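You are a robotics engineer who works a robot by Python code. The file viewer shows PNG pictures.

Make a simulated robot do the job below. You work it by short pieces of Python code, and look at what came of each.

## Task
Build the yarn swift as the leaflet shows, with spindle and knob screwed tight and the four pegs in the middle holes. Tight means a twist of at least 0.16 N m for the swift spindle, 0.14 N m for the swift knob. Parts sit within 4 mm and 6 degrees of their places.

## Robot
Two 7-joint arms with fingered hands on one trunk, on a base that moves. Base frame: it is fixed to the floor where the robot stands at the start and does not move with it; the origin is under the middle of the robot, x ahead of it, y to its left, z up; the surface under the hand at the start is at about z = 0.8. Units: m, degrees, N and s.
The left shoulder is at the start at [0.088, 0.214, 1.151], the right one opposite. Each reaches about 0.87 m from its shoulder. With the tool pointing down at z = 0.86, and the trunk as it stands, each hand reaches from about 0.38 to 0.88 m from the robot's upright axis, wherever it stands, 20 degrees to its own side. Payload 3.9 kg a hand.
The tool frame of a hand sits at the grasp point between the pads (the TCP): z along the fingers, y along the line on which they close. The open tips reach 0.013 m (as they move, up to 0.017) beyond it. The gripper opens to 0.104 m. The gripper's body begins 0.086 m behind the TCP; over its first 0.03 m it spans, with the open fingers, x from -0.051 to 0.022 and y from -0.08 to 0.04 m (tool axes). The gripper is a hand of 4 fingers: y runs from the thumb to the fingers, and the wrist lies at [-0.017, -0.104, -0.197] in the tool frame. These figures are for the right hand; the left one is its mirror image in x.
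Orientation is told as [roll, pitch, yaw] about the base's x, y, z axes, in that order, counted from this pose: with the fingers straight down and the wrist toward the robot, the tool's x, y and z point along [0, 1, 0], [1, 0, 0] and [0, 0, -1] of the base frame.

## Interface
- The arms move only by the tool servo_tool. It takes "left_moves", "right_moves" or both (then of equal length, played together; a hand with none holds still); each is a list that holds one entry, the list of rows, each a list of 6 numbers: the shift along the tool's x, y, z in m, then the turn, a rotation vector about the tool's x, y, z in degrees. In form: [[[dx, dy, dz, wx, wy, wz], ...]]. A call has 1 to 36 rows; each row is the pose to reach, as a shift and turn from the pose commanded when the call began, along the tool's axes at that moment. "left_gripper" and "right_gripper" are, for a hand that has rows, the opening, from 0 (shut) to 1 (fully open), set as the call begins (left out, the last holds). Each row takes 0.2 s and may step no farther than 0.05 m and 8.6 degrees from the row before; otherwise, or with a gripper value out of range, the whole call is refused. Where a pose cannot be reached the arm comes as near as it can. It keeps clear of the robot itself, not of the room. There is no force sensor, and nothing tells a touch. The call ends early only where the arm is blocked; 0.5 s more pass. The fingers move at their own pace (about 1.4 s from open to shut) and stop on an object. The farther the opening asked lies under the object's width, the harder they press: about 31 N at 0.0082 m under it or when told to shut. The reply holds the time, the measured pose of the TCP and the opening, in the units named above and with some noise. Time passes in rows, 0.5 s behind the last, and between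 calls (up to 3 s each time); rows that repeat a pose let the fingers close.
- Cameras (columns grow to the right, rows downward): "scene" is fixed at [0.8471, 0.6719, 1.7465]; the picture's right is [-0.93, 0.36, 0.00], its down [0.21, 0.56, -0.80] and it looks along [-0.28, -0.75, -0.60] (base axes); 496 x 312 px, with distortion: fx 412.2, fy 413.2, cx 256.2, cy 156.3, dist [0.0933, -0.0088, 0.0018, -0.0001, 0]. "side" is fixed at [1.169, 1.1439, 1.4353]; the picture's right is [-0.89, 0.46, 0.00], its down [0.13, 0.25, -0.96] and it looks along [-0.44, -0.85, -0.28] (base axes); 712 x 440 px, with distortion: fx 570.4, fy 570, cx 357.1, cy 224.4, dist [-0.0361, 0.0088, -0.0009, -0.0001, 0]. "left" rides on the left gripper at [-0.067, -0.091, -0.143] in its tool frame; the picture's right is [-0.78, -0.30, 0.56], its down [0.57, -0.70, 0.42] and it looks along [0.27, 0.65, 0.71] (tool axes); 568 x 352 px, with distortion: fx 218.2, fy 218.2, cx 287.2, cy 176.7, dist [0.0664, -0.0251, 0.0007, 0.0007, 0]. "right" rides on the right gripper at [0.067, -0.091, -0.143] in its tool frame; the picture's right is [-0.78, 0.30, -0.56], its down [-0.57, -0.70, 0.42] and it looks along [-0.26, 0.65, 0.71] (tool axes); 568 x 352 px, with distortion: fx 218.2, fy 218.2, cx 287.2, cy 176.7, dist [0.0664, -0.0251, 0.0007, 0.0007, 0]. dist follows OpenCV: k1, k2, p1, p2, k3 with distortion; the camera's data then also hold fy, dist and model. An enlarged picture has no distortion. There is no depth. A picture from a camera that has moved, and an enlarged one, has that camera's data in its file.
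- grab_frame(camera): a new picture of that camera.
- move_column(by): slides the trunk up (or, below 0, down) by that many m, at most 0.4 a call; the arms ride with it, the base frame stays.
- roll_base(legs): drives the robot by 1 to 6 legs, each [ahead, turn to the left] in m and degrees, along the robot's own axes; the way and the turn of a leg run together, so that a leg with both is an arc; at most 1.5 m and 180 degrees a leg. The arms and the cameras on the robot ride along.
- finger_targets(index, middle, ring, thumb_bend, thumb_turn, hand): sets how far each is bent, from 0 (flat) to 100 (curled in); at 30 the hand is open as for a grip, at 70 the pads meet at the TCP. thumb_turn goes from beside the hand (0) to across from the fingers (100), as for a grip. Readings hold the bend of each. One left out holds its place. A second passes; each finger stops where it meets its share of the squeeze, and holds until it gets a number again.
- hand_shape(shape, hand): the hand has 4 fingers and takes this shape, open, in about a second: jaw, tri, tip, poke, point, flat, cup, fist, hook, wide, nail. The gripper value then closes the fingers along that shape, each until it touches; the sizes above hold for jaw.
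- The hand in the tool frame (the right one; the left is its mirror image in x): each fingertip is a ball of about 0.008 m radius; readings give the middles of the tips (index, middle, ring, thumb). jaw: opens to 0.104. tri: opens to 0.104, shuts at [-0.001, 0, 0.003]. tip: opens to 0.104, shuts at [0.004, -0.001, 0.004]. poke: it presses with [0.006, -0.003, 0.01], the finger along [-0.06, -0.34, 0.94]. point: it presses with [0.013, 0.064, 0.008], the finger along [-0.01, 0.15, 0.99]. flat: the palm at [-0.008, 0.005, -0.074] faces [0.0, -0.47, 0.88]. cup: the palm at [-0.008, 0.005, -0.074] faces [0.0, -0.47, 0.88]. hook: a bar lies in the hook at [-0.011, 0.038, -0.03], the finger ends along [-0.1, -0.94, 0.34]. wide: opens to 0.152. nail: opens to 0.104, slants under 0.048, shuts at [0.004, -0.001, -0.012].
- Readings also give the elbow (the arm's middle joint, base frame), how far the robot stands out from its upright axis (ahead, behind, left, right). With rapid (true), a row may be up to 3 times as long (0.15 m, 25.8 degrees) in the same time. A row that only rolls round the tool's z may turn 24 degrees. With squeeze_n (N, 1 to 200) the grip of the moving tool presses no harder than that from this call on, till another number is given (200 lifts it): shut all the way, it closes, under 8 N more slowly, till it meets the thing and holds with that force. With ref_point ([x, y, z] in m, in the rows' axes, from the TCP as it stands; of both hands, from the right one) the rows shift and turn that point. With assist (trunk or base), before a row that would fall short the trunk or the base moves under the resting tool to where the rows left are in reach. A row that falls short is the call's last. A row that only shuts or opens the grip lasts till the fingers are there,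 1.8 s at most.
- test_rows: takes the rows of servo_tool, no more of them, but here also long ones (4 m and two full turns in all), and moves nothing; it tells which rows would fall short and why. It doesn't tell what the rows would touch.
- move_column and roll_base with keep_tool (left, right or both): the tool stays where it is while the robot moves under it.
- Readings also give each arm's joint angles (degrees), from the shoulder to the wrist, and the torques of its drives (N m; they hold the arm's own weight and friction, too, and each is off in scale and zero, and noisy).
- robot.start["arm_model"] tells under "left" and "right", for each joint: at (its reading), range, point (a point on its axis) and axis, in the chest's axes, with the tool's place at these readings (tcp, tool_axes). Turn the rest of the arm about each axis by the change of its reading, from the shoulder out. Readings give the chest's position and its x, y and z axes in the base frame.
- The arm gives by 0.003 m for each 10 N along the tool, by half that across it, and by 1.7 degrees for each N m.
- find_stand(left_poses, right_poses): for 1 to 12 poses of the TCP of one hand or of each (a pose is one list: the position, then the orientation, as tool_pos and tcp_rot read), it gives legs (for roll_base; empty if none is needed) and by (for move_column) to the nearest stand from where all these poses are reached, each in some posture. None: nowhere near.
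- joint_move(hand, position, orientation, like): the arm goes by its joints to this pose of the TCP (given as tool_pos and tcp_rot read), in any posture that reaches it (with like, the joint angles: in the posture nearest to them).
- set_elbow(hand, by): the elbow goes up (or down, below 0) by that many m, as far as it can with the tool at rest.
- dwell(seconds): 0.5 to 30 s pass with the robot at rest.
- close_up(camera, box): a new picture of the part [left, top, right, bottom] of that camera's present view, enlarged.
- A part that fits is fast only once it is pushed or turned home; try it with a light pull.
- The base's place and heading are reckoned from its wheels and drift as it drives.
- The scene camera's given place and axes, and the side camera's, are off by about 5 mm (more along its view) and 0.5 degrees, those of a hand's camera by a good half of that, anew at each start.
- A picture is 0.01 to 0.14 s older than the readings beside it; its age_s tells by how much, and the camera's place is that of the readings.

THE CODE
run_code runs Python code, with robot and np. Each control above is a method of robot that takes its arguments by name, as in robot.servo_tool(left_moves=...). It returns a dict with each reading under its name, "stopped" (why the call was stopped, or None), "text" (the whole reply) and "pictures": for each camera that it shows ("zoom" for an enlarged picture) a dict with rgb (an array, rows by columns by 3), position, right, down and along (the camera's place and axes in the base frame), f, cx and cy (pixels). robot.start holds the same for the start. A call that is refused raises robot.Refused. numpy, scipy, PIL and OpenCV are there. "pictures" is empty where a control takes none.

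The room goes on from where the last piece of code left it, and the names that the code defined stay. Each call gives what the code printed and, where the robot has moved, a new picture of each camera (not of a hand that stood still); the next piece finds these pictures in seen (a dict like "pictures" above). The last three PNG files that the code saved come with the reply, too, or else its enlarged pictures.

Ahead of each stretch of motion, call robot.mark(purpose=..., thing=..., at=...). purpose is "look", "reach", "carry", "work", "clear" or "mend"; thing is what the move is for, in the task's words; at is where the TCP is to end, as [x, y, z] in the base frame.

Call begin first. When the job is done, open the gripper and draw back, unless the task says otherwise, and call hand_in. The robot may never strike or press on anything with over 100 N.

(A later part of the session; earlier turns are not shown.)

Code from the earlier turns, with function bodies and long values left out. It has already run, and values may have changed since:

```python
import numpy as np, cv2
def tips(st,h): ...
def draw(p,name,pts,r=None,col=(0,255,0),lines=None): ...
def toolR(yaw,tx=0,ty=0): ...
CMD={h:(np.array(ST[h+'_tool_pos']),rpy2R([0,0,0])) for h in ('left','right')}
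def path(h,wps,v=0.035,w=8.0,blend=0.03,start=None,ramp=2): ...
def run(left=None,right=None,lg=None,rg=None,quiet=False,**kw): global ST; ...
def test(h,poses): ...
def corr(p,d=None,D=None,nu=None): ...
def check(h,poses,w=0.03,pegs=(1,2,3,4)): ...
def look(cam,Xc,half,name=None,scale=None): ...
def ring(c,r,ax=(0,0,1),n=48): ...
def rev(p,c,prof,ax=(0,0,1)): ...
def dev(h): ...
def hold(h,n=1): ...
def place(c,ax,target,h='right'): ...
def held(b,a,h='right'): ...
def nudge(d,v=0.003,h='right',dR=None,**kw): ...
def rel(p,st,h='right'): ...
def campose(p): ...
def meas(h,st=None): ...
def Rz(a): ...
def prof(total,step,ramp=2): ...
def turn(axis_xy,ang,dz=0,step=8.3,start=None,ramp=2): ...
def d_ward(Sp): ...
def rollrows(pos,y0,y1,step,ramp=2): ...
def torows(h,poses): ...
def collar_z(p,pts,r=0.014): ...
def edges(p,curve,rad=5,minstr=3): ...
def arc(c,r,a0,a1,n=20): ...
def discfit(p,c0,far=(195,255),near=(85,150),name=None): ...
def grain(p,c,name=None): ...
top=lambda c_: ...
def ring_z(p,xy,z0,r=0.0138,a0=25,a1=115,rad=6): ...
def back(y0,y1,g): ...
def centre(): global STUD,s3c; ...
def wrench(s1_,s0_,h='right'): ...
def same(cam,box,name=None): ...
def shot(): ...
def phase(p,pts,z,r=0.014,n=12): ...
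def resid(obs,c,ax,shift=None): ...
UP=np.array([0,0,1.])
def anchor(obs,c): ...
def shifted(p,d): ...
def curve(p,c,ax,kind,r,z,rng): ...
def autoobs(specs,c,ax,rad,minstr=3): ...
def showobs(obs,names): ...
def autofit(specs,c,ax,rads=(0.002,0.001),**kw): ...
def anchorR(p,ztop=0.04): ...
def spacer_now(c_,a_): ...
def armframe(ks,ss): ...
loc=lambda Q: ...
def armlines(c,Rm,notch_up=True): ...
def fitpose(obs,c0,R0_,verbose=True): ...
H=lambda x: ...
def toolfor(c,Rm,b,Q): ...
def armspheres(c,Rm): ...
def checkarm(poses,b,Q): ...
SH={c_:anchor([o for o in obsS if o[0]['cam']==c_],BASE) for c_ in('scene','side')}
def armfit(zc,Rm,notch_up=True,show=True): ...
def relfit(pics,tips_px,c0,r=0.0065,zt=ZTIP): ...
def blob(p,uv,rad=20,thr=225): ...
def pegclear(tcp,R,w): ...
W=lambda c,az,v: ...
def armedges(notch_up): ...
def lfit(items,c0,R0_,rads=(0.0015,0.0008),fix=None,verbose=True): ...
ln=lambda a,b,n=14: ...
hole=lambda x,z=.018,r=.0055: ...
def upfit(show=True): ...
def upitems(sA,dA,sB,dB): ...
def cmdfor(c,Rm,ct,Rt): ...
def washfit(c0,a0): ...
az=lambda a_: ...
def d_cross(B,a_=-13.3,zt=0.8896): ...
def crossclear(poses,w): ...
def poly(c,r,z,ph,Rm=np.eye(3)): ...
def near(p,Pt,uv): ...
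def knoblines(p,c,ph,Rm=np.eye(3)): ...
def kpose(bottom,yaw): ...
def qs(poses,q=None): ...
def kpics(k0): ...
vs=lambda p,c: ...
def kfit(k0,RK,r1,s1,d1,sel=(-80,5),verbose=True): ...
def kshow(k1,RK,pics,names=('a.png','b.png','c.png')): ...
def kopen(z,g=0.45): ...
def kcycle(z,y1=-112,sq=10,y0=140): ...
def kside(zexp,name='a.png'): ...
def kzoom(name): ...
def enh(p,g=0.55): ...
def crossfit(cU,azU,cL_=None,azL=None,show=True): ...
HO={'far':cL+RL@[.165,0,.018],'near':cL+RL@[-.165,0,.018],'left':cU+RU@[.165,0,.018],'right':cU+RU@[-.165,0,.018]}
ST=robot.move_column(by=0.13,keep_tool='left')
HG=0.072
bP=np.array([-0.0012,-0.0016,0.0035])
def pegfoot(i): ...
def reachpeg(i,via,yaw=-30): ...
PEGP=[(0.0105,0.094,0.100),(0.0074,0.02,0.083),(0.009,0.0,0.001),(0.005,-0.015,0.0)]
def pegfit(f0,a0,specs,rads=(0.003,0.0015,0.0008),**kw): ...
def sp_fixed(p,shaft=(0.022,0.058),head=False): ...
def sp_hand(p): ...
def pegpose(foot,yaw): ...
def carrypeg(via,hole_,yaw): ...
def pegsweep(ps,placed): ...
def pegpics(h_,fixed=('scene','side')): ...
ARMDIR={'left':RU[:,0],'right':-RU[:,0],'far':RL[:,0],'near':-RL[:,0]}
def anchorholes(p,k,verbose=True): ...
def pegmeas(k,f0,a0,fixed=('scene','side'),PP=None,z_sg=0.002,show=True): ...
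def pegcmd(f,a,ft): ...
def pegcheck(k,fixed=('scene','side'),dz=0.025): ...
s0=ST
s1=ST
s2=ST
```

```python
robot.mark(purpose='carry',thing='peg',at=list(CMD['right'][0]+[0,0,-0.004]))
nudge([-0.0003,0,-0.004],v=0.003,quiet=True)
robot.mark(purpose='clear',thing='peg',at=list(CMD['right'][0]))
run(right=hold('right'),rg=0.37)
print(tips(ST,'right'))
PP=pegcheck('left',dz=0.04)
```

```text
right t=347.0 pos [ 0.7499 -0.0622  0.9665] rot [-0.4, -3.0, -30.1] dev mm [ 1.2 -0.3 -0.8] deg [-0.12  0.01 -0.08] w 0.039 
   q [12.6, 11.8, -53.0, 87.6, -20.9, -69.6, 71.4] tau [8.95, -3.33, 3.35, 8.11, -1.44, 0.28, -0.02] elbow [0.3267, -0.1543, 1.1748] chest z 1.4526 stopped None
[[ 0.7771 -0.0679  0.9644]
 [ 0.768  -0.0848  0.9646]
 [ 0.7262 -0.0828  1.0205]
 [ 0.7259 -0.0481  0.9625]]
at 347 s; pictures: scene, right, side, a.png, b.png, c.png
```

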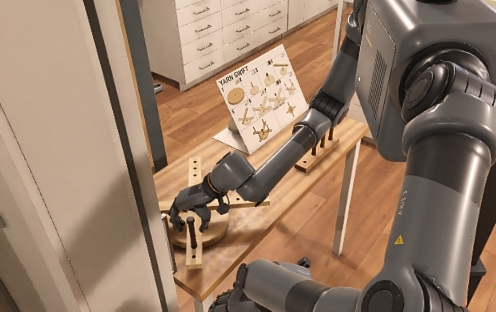

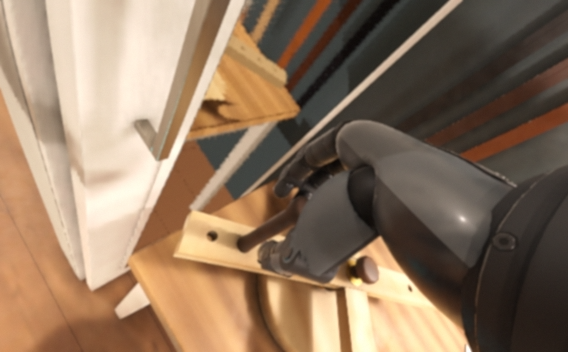

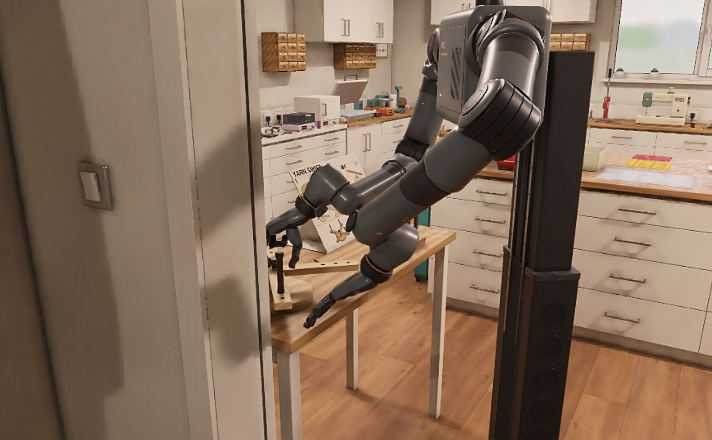

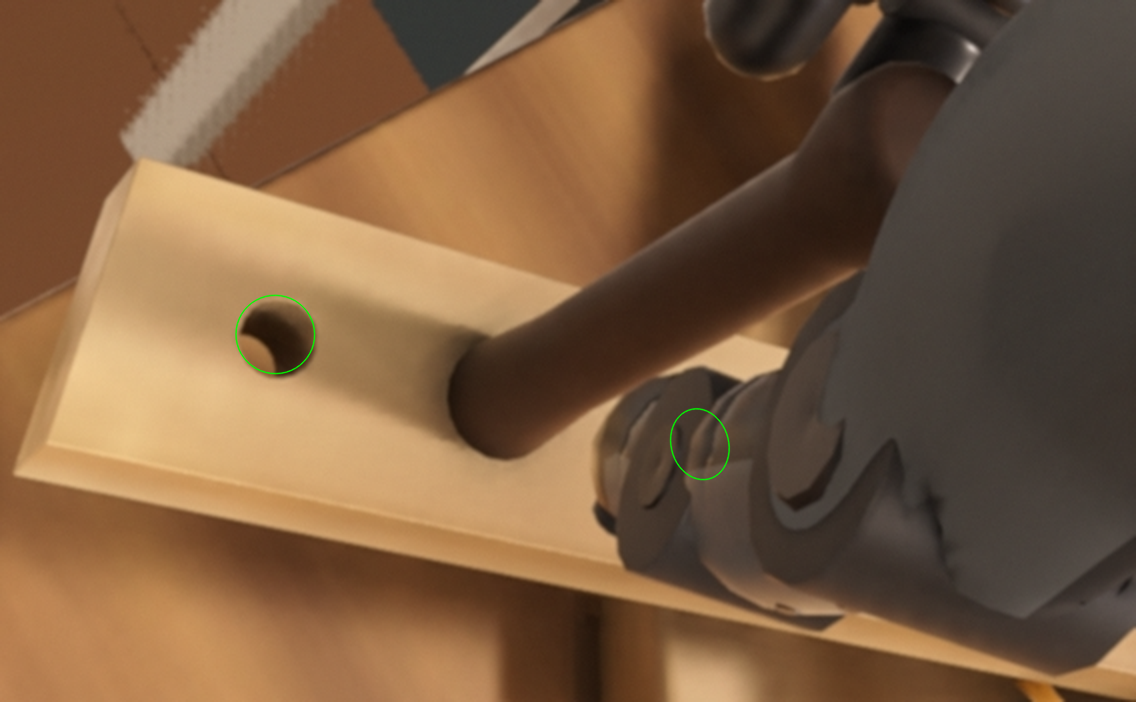

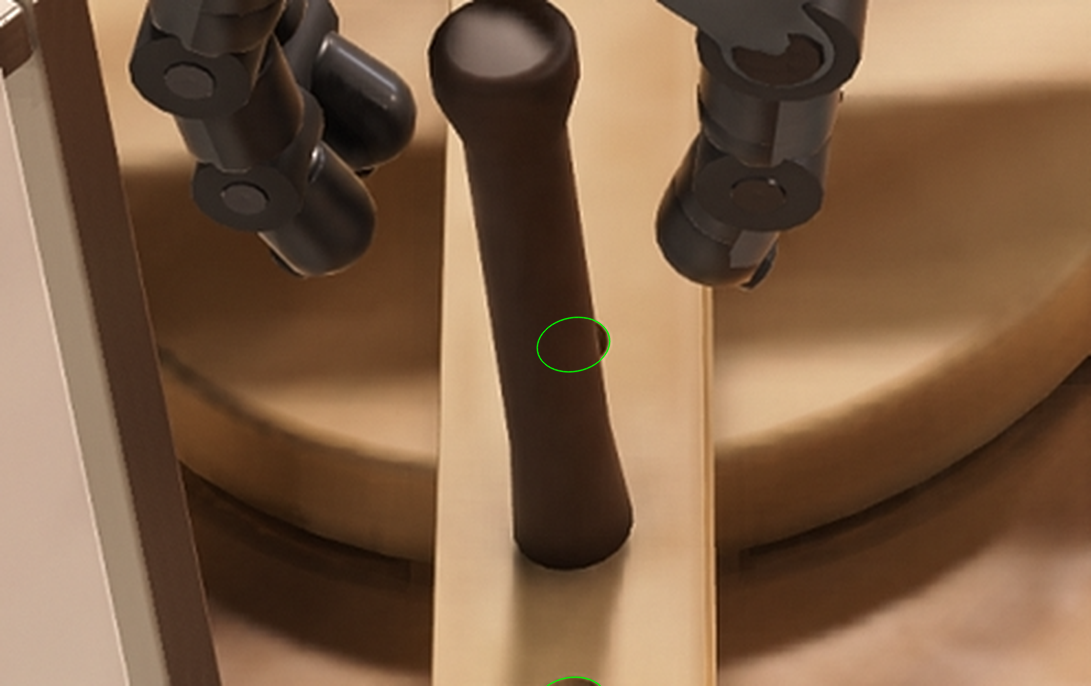

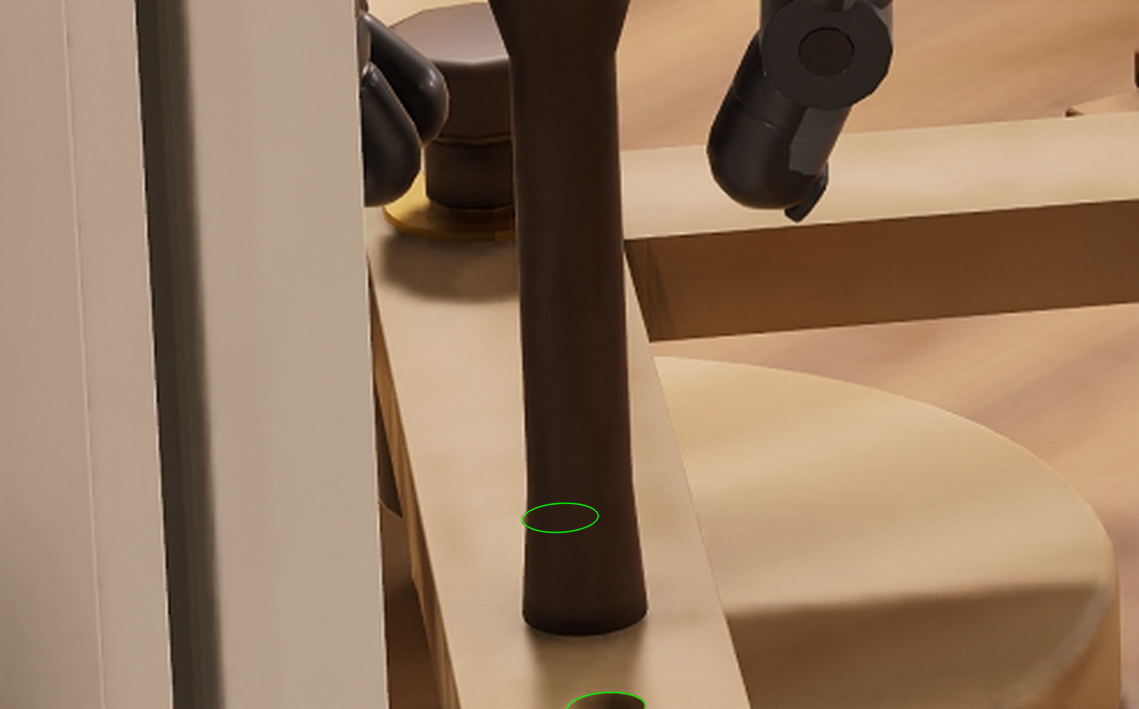

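```python
pc,Rc=CMD['right']
via=[(pc+[0,0,0.035],Rc,0.014),(pc+[-0.004,-0.003,0.062],Rc,0.02),(np.array([0.66,-0.15,1.04]),toolR(-30,-1.5),0.04),(np.array([0.42,-0.32,1.01]),toolR(-30,-1.5),0.047)]
for yaw in (-30,-22,-15):
    ps,tp_,Rp=reachpeg(2,via,yaw=yaw)
    print(yaw); check('right',ps[:-6],0.04,(2,3,4)); Q=qs(ps); print(Q[[0,5,10,15,20,-1]].round(0)); test('right',ps)
print(robot.start['arm_model']['right'])
P1=HO['left']
for p,R in ps[:10]:
    T=p+np.array(ST['right_fingertips'])@R.T
    print(p.round(3), (np.linalg.norm(T[:,:2]-P1[:2],axis=1)).round(3), (T[:,2]-0.008-0.992).round(3))
```

```text
-30
rows 21 min clearance leaflet/pegs/wardrobe [0.2   0.02  0.077] at rows [15 20  0] ik err 0.0002 q end [-54.   9.  31. 117.  63. -46. -44.]
[[ 12.  12. -53.  89. -20. -70.  71.   0.]
 [  8.  18. -49. 106. -17. -78.  63.   0.]
 [-24.  46. -31. 130. -10. -60.  60.   0.]
 [-61.  45.   0. 127.   7. -25.  38.   0.]
 [-54.   9.  31. 117.  63. -46. -44.   0.]
 [-46.   4.  35. 106.  63. -47. -54.   0.]]
every row is in reach
right fingertips at the last pose, as now bent (base frame): [[0.251, -0.396, 0.894], [0.241, -0.413, 0.894], [0.201, -0.412, 0.952], [0.199, -0.376, 0.894]]
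-22
rows 21 min clearance leaflet/pegs/wardrobe [0.199 0.02  0.077] at rows [15 20  0] ik err 0.0002 q end [-54.  13.  32. 115.  70. -49. -53.]
[[ 12.  12. -53.  89. -20. -70.  71.   0.]
 [  8.  18. -49. 106. -17. -78.  63.   0.]
 [-24.  46. -31. 130. -10. -60.  60.   0.]
 [-61.  46.   1. 127.  11. -24.  34.   0.]
 [-54.  13.  32. 115.  70. -49. -53.   0.]
 [-45.   7.  35. 104.  68. -52. -63.   0.]]
every row is in reach
right fingertips at the last pose, as now bent (base frame): [[0.251, -0.392, 0.894], [0.244, -0.41, 0.894], [0.204, -0.414, 0.952], [0.197, -0.379, 0.894]]
-15
rows 21 min clearance leaflet/pegs/wardrobe [0.199 0.02  0.077] at rows [20 20  0] ik err 0.0002 q end [-53.  16.  33. 113.  76. -53. -60.]
[[ 12.  12. -53.  89. -20. -70.  71.   0.]
 [  8.  18. -49. 106. -17. -78.  63.   0.]
 [-24.  46. -31. 130. -10. -60.  60.   0.]
 [-61.  47.   1. 128.  15. -24.  29.   0.]
 [-53.  16.  33. 113.  76. -53. -60.   0.]
 [-44.  10.  36. 102.  72. -56. -69.   0.]]
every row is in reach
right fingertips at the last pose, as now bent (base frame): [[0.251, -0.388, 0.894], [0.246, -0.407, 0.894], [0.207, -0.416, 0.952], [0.196, -0.382, 0.894]]
{'at': [-12.64, 62.97, 65.51, 127.18, 86.17, -110.17, 11.1], 'range': [[-66.0, 170.0], [-23.0, 147.0], [-147.0, 147.0], [2.0, 144.0], [-164.0, 164.0], [-115.0, 115.0], [-172.0, 172.0]], 'point': [[0.0698, -0.1533, 0.0001], [0.0653, -0.2227, 0.0006], [0.0521, -0.2995, -0.0374], [0.0375, -0.4921, -0.105], [0.1014, -0.5014, -0.0121], [0.2332, -0.5199, 0.1873], [0.2663, -0.5199, 0.1434]], 'axis': [[0.0, -0.9553, 0.2957], [-0.9758, 0.0647, 0.2088], [-0.1525, -0.8858, -0.4382], [-0.8231, -0.1316, 0.5525], [0.5281, 0.1808, 0.8297], [0.1536, -0.9813, 0.1161], [0.6019, -0.0002, -0.7986]], 'slides': [False, False, False, False, False, False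, False], 'tcp': [0.3377, -0.5032, -0.0092], 'tool_axes': [[0.0, 1.0, -0.0002], [1.0, 0.0, 0.0001], [0.0001, -0.0002, -1.0]]}
[ 0.749 -0.062  0.971] [0.026 0.026 0.03  0.031] [-0.031 -0.031  0.025 -0.033]
[ 0.749 -0.062  0.981] [0.026 0.026 0.03  0.031] [-0.021 -0.021  0.035 -0.023]
[ 0.749 -0.062  0.995] [0.026 0.026 0.031 0.031] [-0.007 -0.007  0.049 -0.009]
[ 0.747 -0.063  1.011] [0.025 0.026 0.032 0.031] [0.009 0.009 0.065 0.007]
[ 0.737 -0.072  1.026] [0.019 0.03  0.046 0.037] [0.023 0.023 0.079 0.022]
[ 0.716 -0.094  1.033] [0.035 0.054 0.076 0.06 ] [0.03  0.03  0.087 0.029]
[ 0.688 -0.122  1.036] [0.071 0.09  0.115 0.096] [0.034 0.034 0.09  0.033]
[ 0.658 -0.149  1.038] [0.11  0.13  0.156 0.135] [0.035 0.035 0.092 0.034]
[ 0.623 -0.176  1.035] [0.153 0.172 0.2   0.179] [0.032 0.032 0.089 0.032]
[ 0.586 -0.203  1.031] [0.198 0.216 0.245 0.225] [0.028 0.028 0.084 0.027]
at 347 s; pictures: scene, side
```

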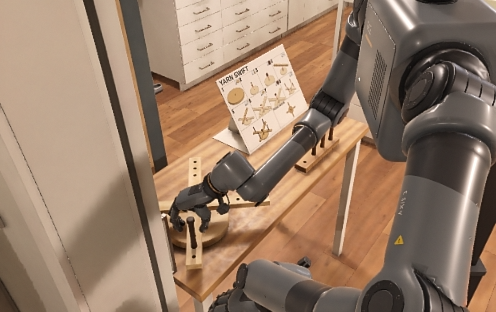

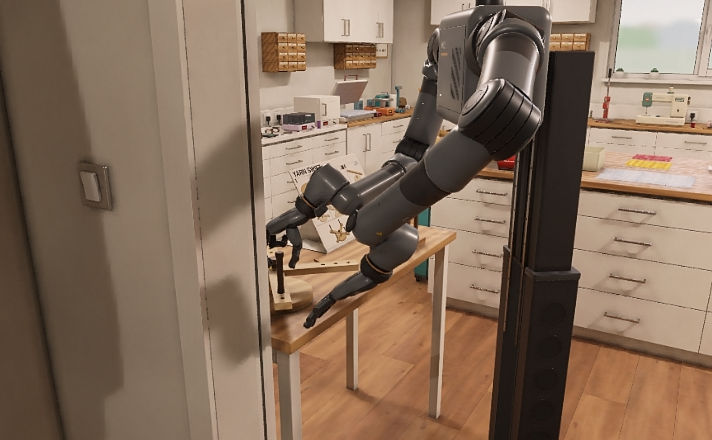

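```python
via=[(pc+[0,0,0.035],Rc,0.014),(pc+[-0.002,-0.002,0.066],Rc,0.02),(np.array([0.66,-0.15,1.04]),toolR(-30,-1.5),0.04),(np.array([0.42,-0.32,1.01]),toolR(-30,-1.5),0.045)]
ps,tp_,Rp=reachpeg(2,via,yaw=-30)
robot.mark(purpose='reach',thing='peg',at=list(tp_))
run(right=ps,rg=0.37,squeeze_n=18)
print(tips(ST,'right'), pegfoot(2))
f0=pegfoot(2)
r1=corr(look('right',f0+[0,0,0.04],0.07)); z1=shifted(look('scene',f0+[0,0,0.05],0.08),SH['scene']); z2=shifted(look('side',f0+[0,0,0.05],0.08),SH['side'])
for p,n in zip((r1,z1,z2),('a.png','b.png','c.png')): draw(p,n,None,lines=rev(p,f0,PEGP,UP))
```

```text
right t=353.2 pos [ 0.2223 -0.3906  0.8966] rot [0.1, -1.6, -29.9] dev mm [-0.6  0.2 -1.4] deg [ 0.08 -0.11  0.07] w 0.0396 
   q [-58.4, 30.6, 13.8, 106.0, 71.9, -21.2, -37.8] tau [-5.33, 6.49, 5.99, 4.77, -0.4, 0.68, -0.02] elbow [-0.0094, -0.1123, 1.3205] chest z 1.4527 stopped None
[[ 0.2496 -0.3961  0.8944]
 [ 0.2405 -0.413   0.8943]
 [ 0.1997 -0.4122  0.9509]
 [ 0.1983 -0.3764  0.8936]] [ 0.221  -0.391   0.8225]
at 353 s; pictures: scene, right, side, a.png, b.png, c.png
```

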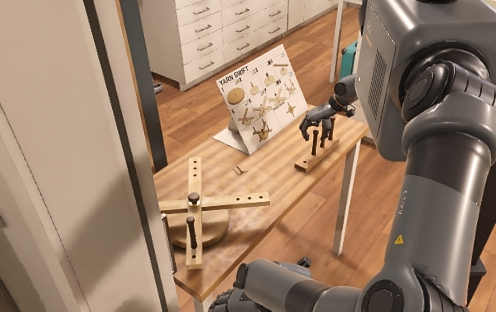

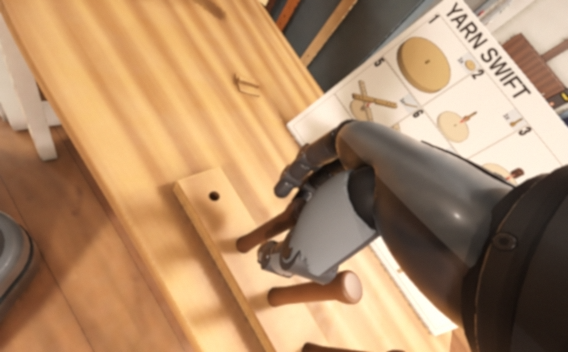

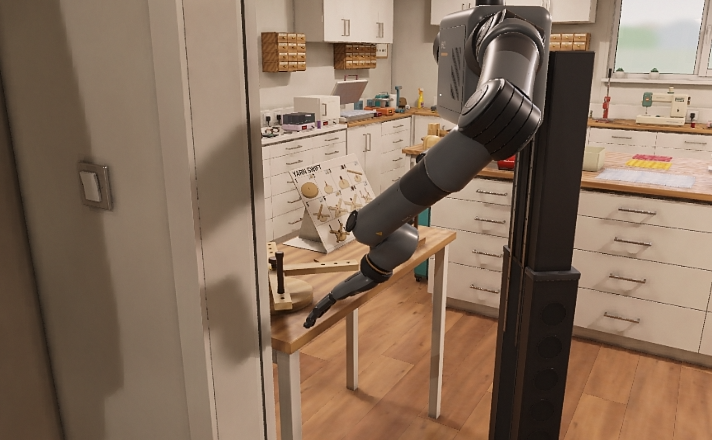

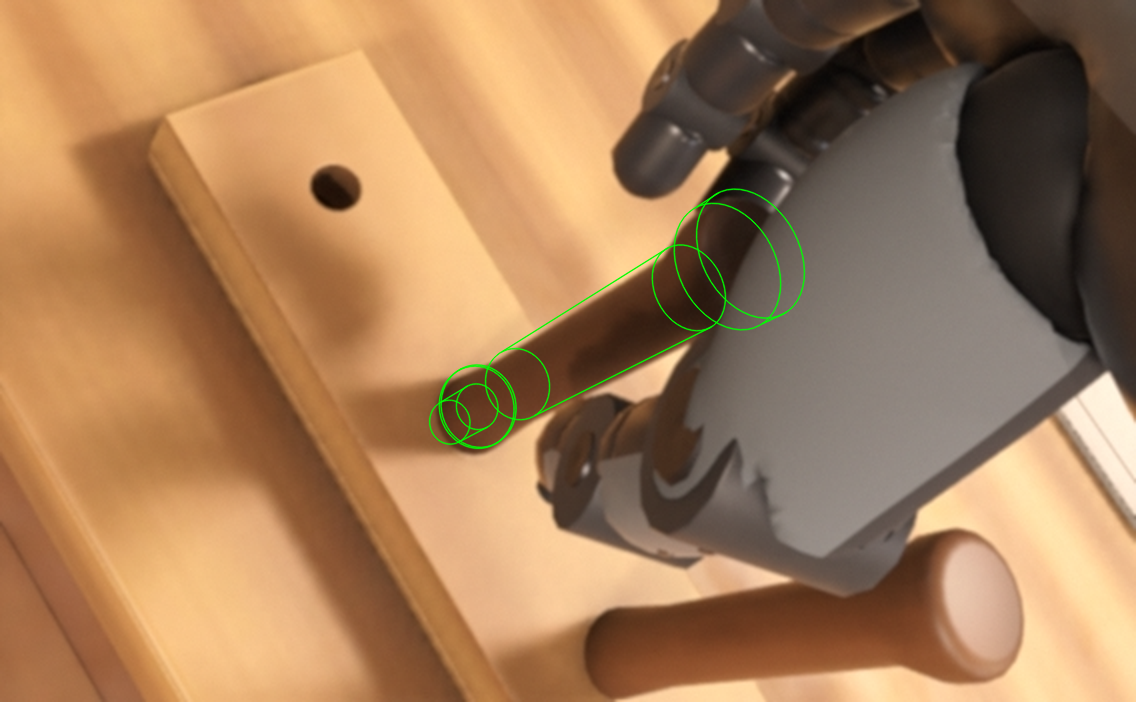

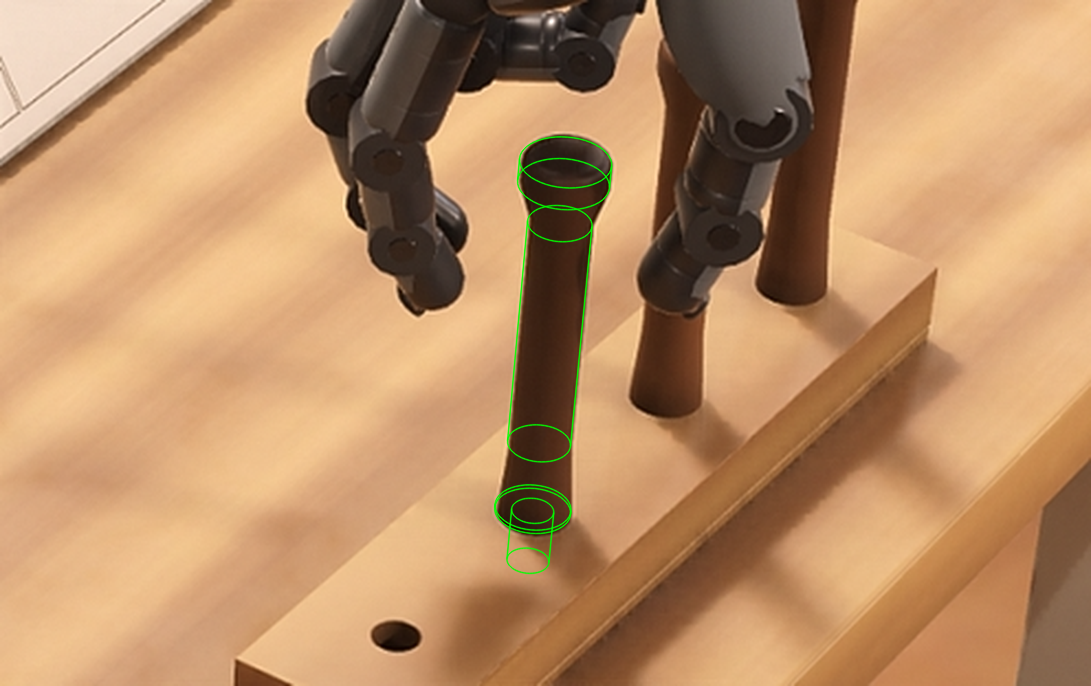

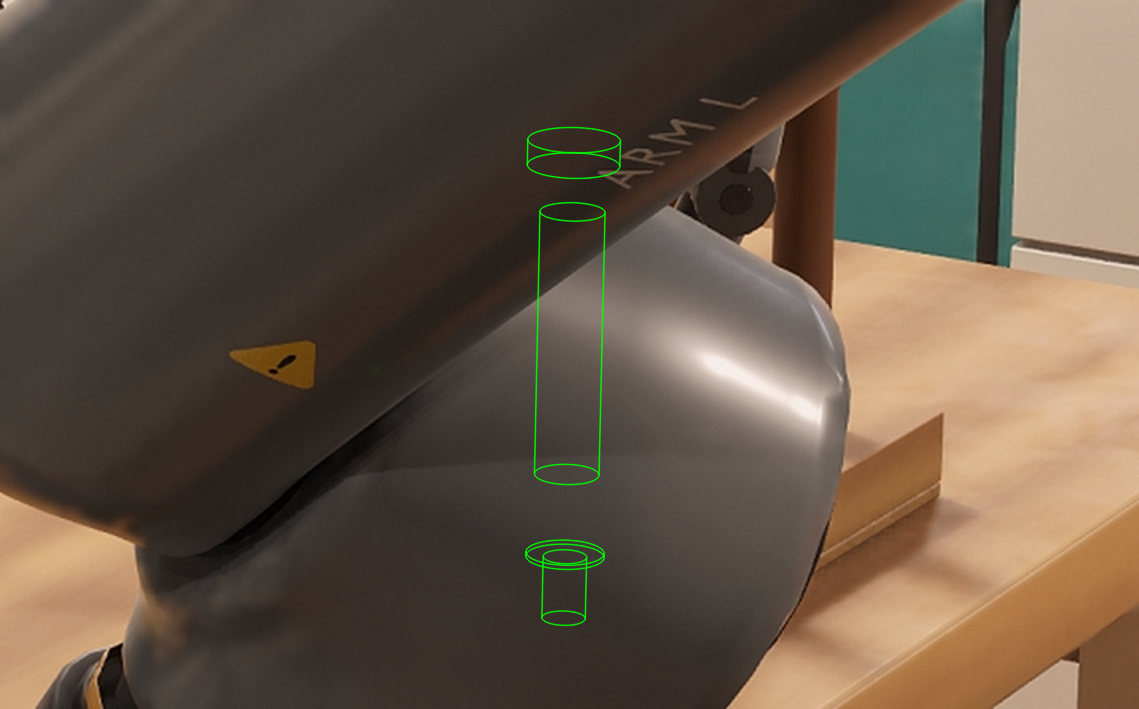

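```python
f,a,ob=pegfit(f0,UP,sp_fixed(z1)+sp_hand(r1),tilt_sg=0.01,z_sg=0.0005)
p_,R_=meas('right'); print(f,a,'in tool',R_.T@(f+a*HG-p_),'want',bP)
for k in HO:
    pass
PS={k:shifted(look('scene',HO[k],0.05),SH['scene']) for k in ('right','near','left')}
for k,n in zip(PS,('a.png','b.png','c.png')): draw(PS[k],n,None,lines=[ring(HO[k]+ARMDIR[k]*d,0.0055) for d in(-0.035,0,0.035)]+(rev(PS[k],HO[k],PEGP,UP) if k=='left' else []))
```

```text
fit [ 0.2201 -0.3914  0.821 ] axis [ 0.0001 -0.0086  1.    ] tilt 0.5 dr -0.00 rms 1.33 sd mm [0.07 0.13 0.18] deg [0.2 0.3]
fit [ 0.2202 -0.3915  0.8209] axis [-0.0004 -0.005   1.    ] tilt 0.3 dr -0.00 rms 0.74 sd mm [0.08 0.13 0.16] deg [0.2 0.3]
fit [ 0.2202 -0.3915  0.821 ] axis [-0.0006 -0.0053  1.    ] tilt 0.3 dr -0.00 rms 0.49 sd mm [0.08 0.13 0.16] deg [0.2 0.3]
[ 0.2202 -0.3915  0.821 ] [-0.0006 -0.0053  1.    ] in tool [-0.0022 -0.0013  0.0036] want [-0.0012 -0.0016  0.0035]
at 353 s; pictures: a.png, b.png, c.png
```

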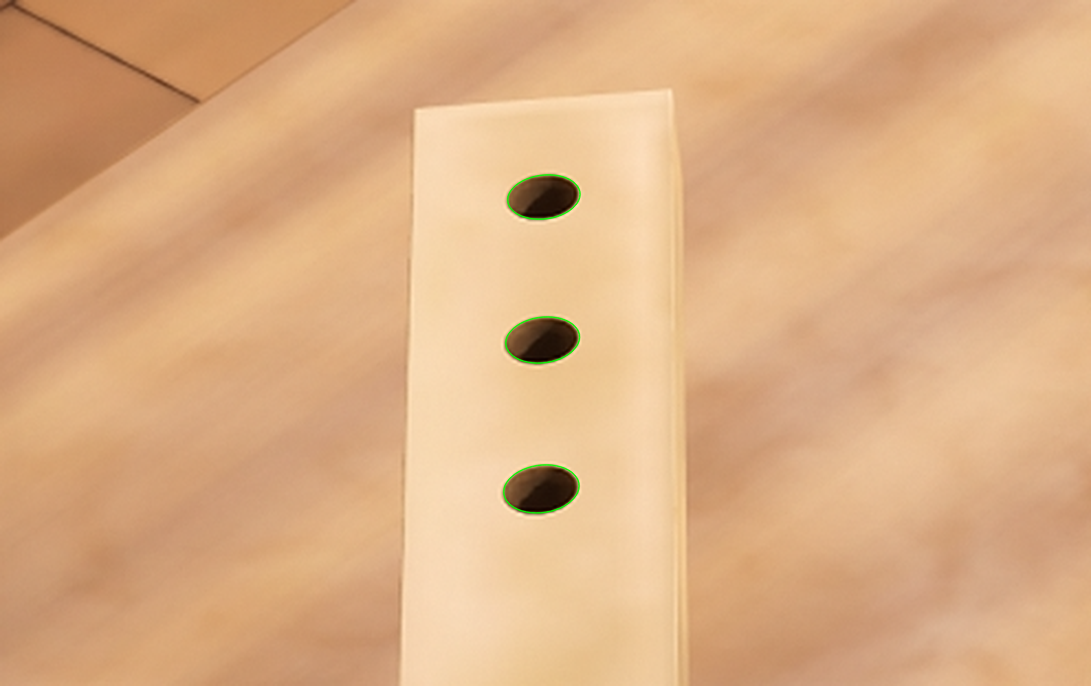

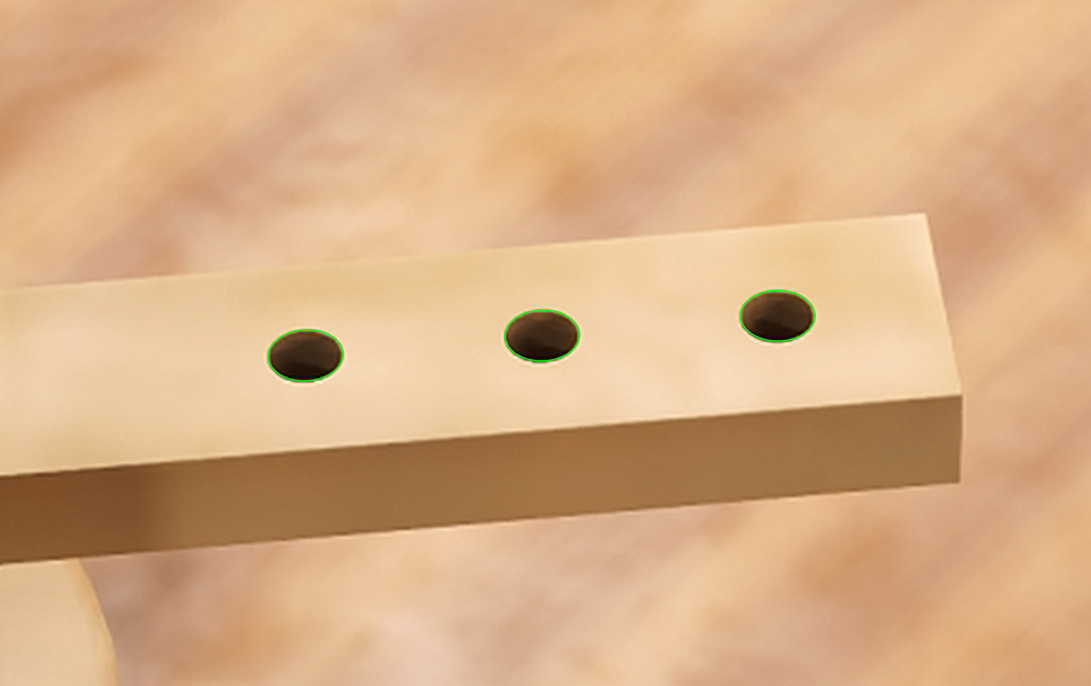

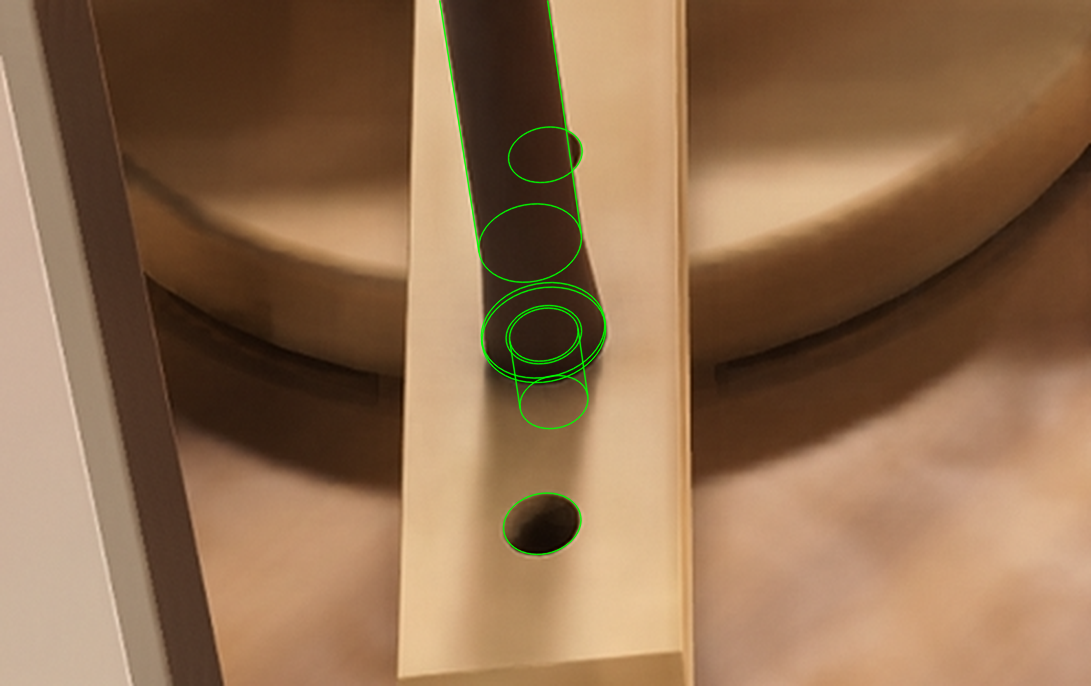

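```python
f2=f.copy()
run(right=hold('right'),rg=0,squeeze_n=18)
print(ST['right_fingertips'],ST['right_bend'])
p_,R_=meas('right'); bPf=R_.T@(f2-p_); aPf=R_.T@UP
if 0.004<ST['right_grip_width']<0.012:
    robot.mark(purpose='carry',thing='peg',at=list(pegpose(HO['right'],-30)[0]))
    pc,Rc=CMD['right']; run(right=path('right',[(pc+[0,0,0.018],Rc,0.007),(pc+[0,0,0.042],Rc,0.012)],ramp=1))
    p_,R_=meas('right'); f0=p_+R_@bPf; a0=R_@aPf
    r1=corr(look('right',f0+[0,0,0.02],0.05)); z1=shifted(look('scene',f0+[0,0,0.03],0.06),SH['scene'])
    f,a,ob=pegfit(f0,a0,sp_fixed(z1)+sp_hand(r1),tilt_sg=0.05,z_sg=0.002)
    print('old',bPf,aPf,'new',R_.T@(f-p_),R_.T@a)
    for p,n in zip((r1,z1),('a.png','b.png')): draw(p,n,None,lines=rev(p,f,PEGP,a))
```

```text
right t=355.1 pos [ 0.2223 -0.3905  0.8968] rot [0.1, -1.4, -30.0] dev mm [-0.6  0.3 -1.2] deg [ 0.14 -0.02  0.01] w 0.0056 
   q [-58.4, 30.5, 13.8, 106.1, 71.8, -21.2, -37.7] tau [-5.61, 5.94, 5.89, 4.23, -0.37, 0.59, 0.02] elbow [-0.0063, -0.1169, 1.322] chest z 1.4527 stopped None
[[0.0077, 0.0087, 0.0036], [-0.0111, 0.0089, 0.004], [-0.0304, -0.0065, -0.0555], [0.0001, -0.0139, 0.0029]] [69.0, 70.0, 95.0, 66.0, 100.0]
right t=356.7 pos [ 0.2241 -0.3897  0.9403] rot [0.1, -1.4, -30.0] dev mm [1.1 1.1 0.2] deg [ 0.11 -0.03 -0.03] w 0.0054 
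   q [-63.7, 30.2, 17.3, 114.2, 68.0, -24.0, -31.7] tau [-5.65, 6.1, 6.58, 4.43, -0.39, 0.73, 0.0] elbow [-0.0198, -0.1011, 1.3436] chest z 1.4527 stopped None
fit [ 0.2221 -0.3881  0.8639] axis [ 0.0132 -0.0392  0.9991] tilt 2.4 dr -0.00 rms 0.91 sd mm [0.05 0.08 0.14] deg [0.1 0.2]
fit [ 0.2221 -0.388   0.8639] axis [ 0.0142 -0.0383  0.9992] tilt 2.3 dr -0.01 rms 0.38 sd mm [0.05 0.08 0.11] deg [0.1 0.2]
fit [ 0.2221 -0.388   0.8639] axis [ 0.0144 -0.0382  0.9992] tilt 2.3 dr -0.01 rms 0.41 sd mm [0.05 0.08 0.11] deg [0.1 0.2]
old [-0.0021 -0.0033  0.0758] [ 0.0023  0.0252 -0.9997] new [ 0.0003 -0.0045  0.0763] [-0.024   0.0573 -0.9981]
at 357 s; pictures: scene, right, side, a.png, b.png
```

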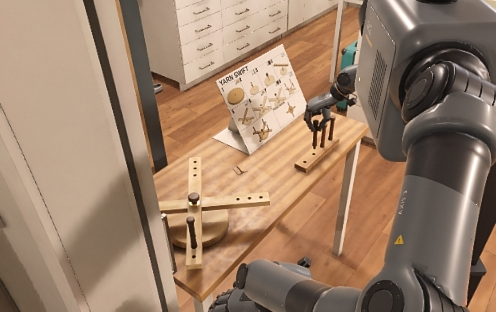

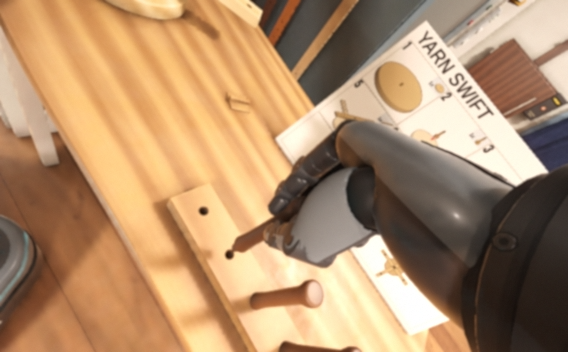

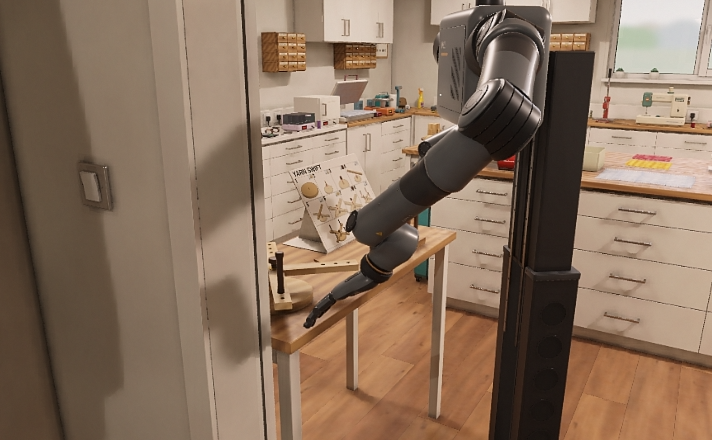

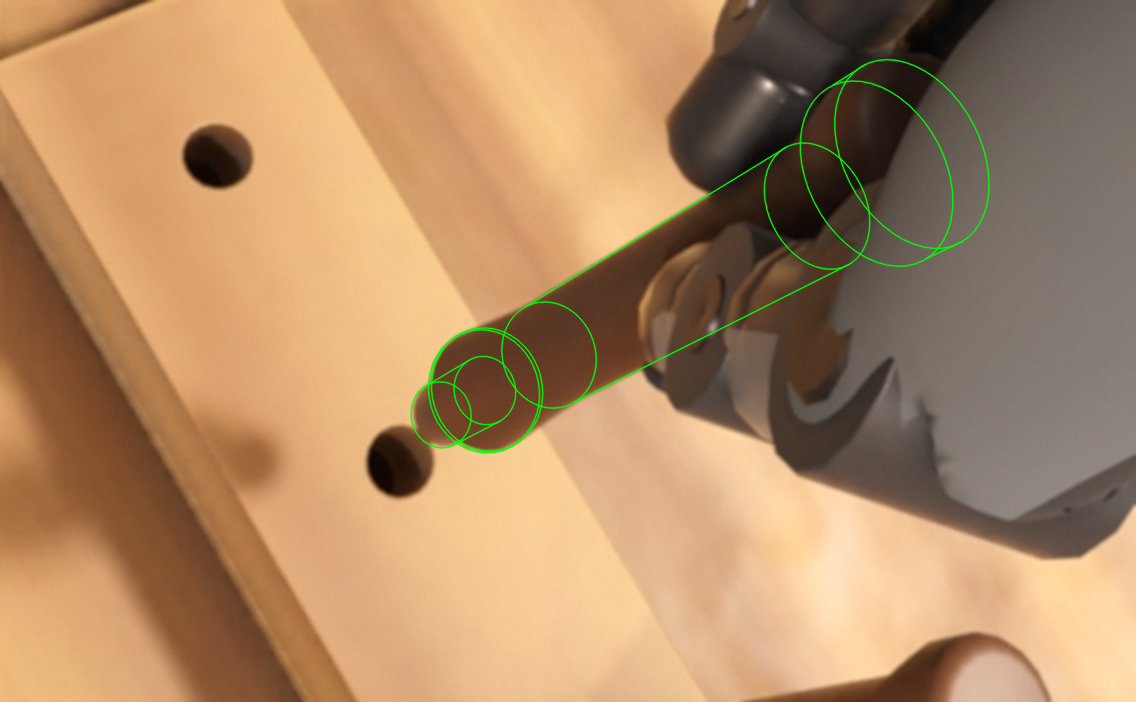

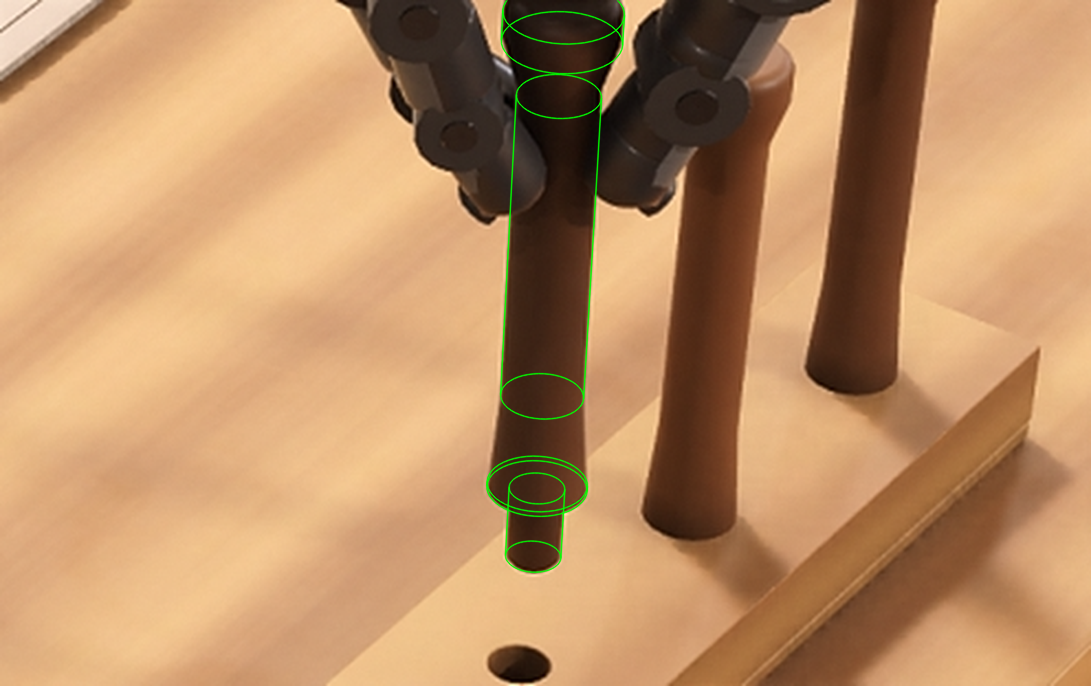

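```python
bPf=R_.T@(f-p_); aPf=R_.T@a
k='right'
for yaw in (-30,-40):
    ps=carrypeg([(*pegpose([0.33,-0.365,0.905],-30),0.025),(*pegpose([0.54,-0.355,0.945],yaw),0.042)],HO[k],yaw)
    check('right',ps,0.03,(3,4)); pegsweep(ps,['left']); print(qs(ps)[::3].round()); test('right',ps)
```

```text
rows 19 min clearance leaflet/pegs/wardrobe [0.17  0.043 0.155] at rows [ 8  0 17] ik err 0.0002 q end [  1.   7.   3.  95.   1. -56.   7.]
{'knob': np.float64(0.139), 'left': np.float64(0.31), 'tip over arms': [35.0, 38.0, 36.0, 33.0, 28.0, 20.0, 12.0, 7.0, 5.0]}
[[-58.  18.  24. 115.  65. -36. -39.   0.]
 [-53.   7.  24. 123.  49. -44. -33.   0.]
 [-45.   1.  18. 128.  31. -51. -23.   0.]
 [-29.   0.  10. 125.  12. -58.  -9.   0.]
 [-11.   3.   6. 112.   2. -62.   1.   0.]
 [  1.   6.   4.  97.   1. -59.   6.   0.]
 [  1.   7.   3.  95.   1. -56.   7.   0.]]
every row is in reach
right fingertips at the last pose, as now bent (base frame): [[0.681, -0.382, 0.983], [0.671, -0.398, 0.984], [0.647, -0.405, 1.051], [0.658, -0.378, 0.983]]
rows 19 min clearance leaflet/pegs/wardrobe [0.17  0.043 0.157] at rows [ 8  0 17] ik err 0.0002 q end [  1.   4.   3.  93. -10. -57.  19.]
{'knob': np.float64(0.139), 'left': np.float64(0.31), 'tip over arms': [35.0, 38.0, 36.0, 33.0, 28.0, 20.0, 12.0, 7.0, 5.0]}
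[[-58.  18.  24. 115.  65. -36. -39.   0.]
 [-53.   7.  24. 123.  49. -44. -33.   0.]
 [-44.  -0.  18. 129.  28. -50. -21.   0.]
 [-28.  -4.   9. 125.   3. -58.  -2.   0.]
 [-10.  -1.   5. 111.  -9. -62.  11.   0.]
 [  1.   2.   4.  96. -10. -59.  17.   0.]
 [  1.   4.   3.  93. -10. -57.  19.   0.]]
every row is in reach
right fingertips at the last pose, as now bent (base frame): [[0.682, -0.384, 0.983], [0.669, -0.398, 0.984], [0.644, -0.401, 1.051], [0.66, -0.376, 0.983]]
at 357 s; pictures: scene, side
```

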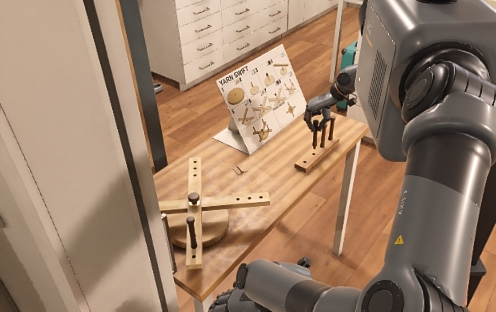

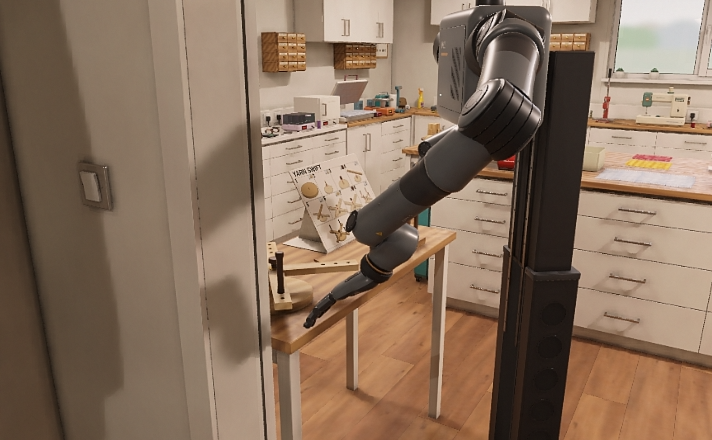

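```python
yaw=-30
ps=carrypeg([(*pegpose([0.33,-0.365,0.905],-30),0.025),(*pegpose([0.54,-0.355,0.945],yaw),0.042)],HO[k],yaw)
robot.mark(purpose='carry',thing='peg',at=list(pegpose(HO[k],yaw)[0]))
run(right=ps)
p_,R_=meas('right'); f0=p_+R_@bPf; a0=R_@aPf; print('predicted',(f0-HO[k])*1000,a0)
f,a=pegmeas(k,f0,a0,fixed=('scene',))
z2=shifted(look('side',HO[k]+[0,0,0.03],0.05),SH['side']); draw(z2,'c.png',None,lines=rev(z2,f,PEGP,a)+[ring(HO[k]+ARMDIR[k]*d,0.0055) for d in(-0.035,0,0.035)])
```

```text
right t=360.8 pos [ 0.6691 -0.3842  0.9866] rot [-1.4, -3.4, -30.1] dev mm [-0.1 -0.3 -0.9] deg [-0.08 -0.1  -0.09] w 0.0037 
   q [-0.5, 13.1, -1.9, 95.2, 2.7, -54.9, 13.8] tau [8.57, 3.13, 2.71, 8.9, -1.01, 0.86, -0.01] elbow [0.2618, -0.1643, 1.1693] chest z 1.4527 stopped None
predicted [ 0.0117 -0.4144 20.6302] [-0.0018  0.0014  1.    ]
right anchor mm [-0.36  0.44 -0.28] holes 2 med 0.89
fit [ 0.6673 -0.3866  0.9107] axis [0.0127 0.014  0.9998] tilt 1.1 dr -0.01 rms 0.71 sd mm [0.03 0.11 0.11] deg [0.1 0.3]
fit [ 0.6673 -0.3866  0.9107] axis [0.0126 0.0147 0.9998] tilt 1.1 dr -0.01 rms 0.39 sd mm [0.03 0.11 0.12] deg [0.1 0.3]
fit [ 0.6673 -0.3866  0.9107] axis [0.0128 0.0145 0.9998] tilt 1.1 dr -0.01 rms 0.38 sd mm [0.03 0.11 0.12] deg [0.1 0.3]
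foot-hole [-0.92 -1.36 21.2 ] tip-hole [-1.13 -1.59  5.2 ] axis [0.013 0.015 1.   ]
at 361 s; pictures: scene, right, side, a.png, b.png, c.png
```

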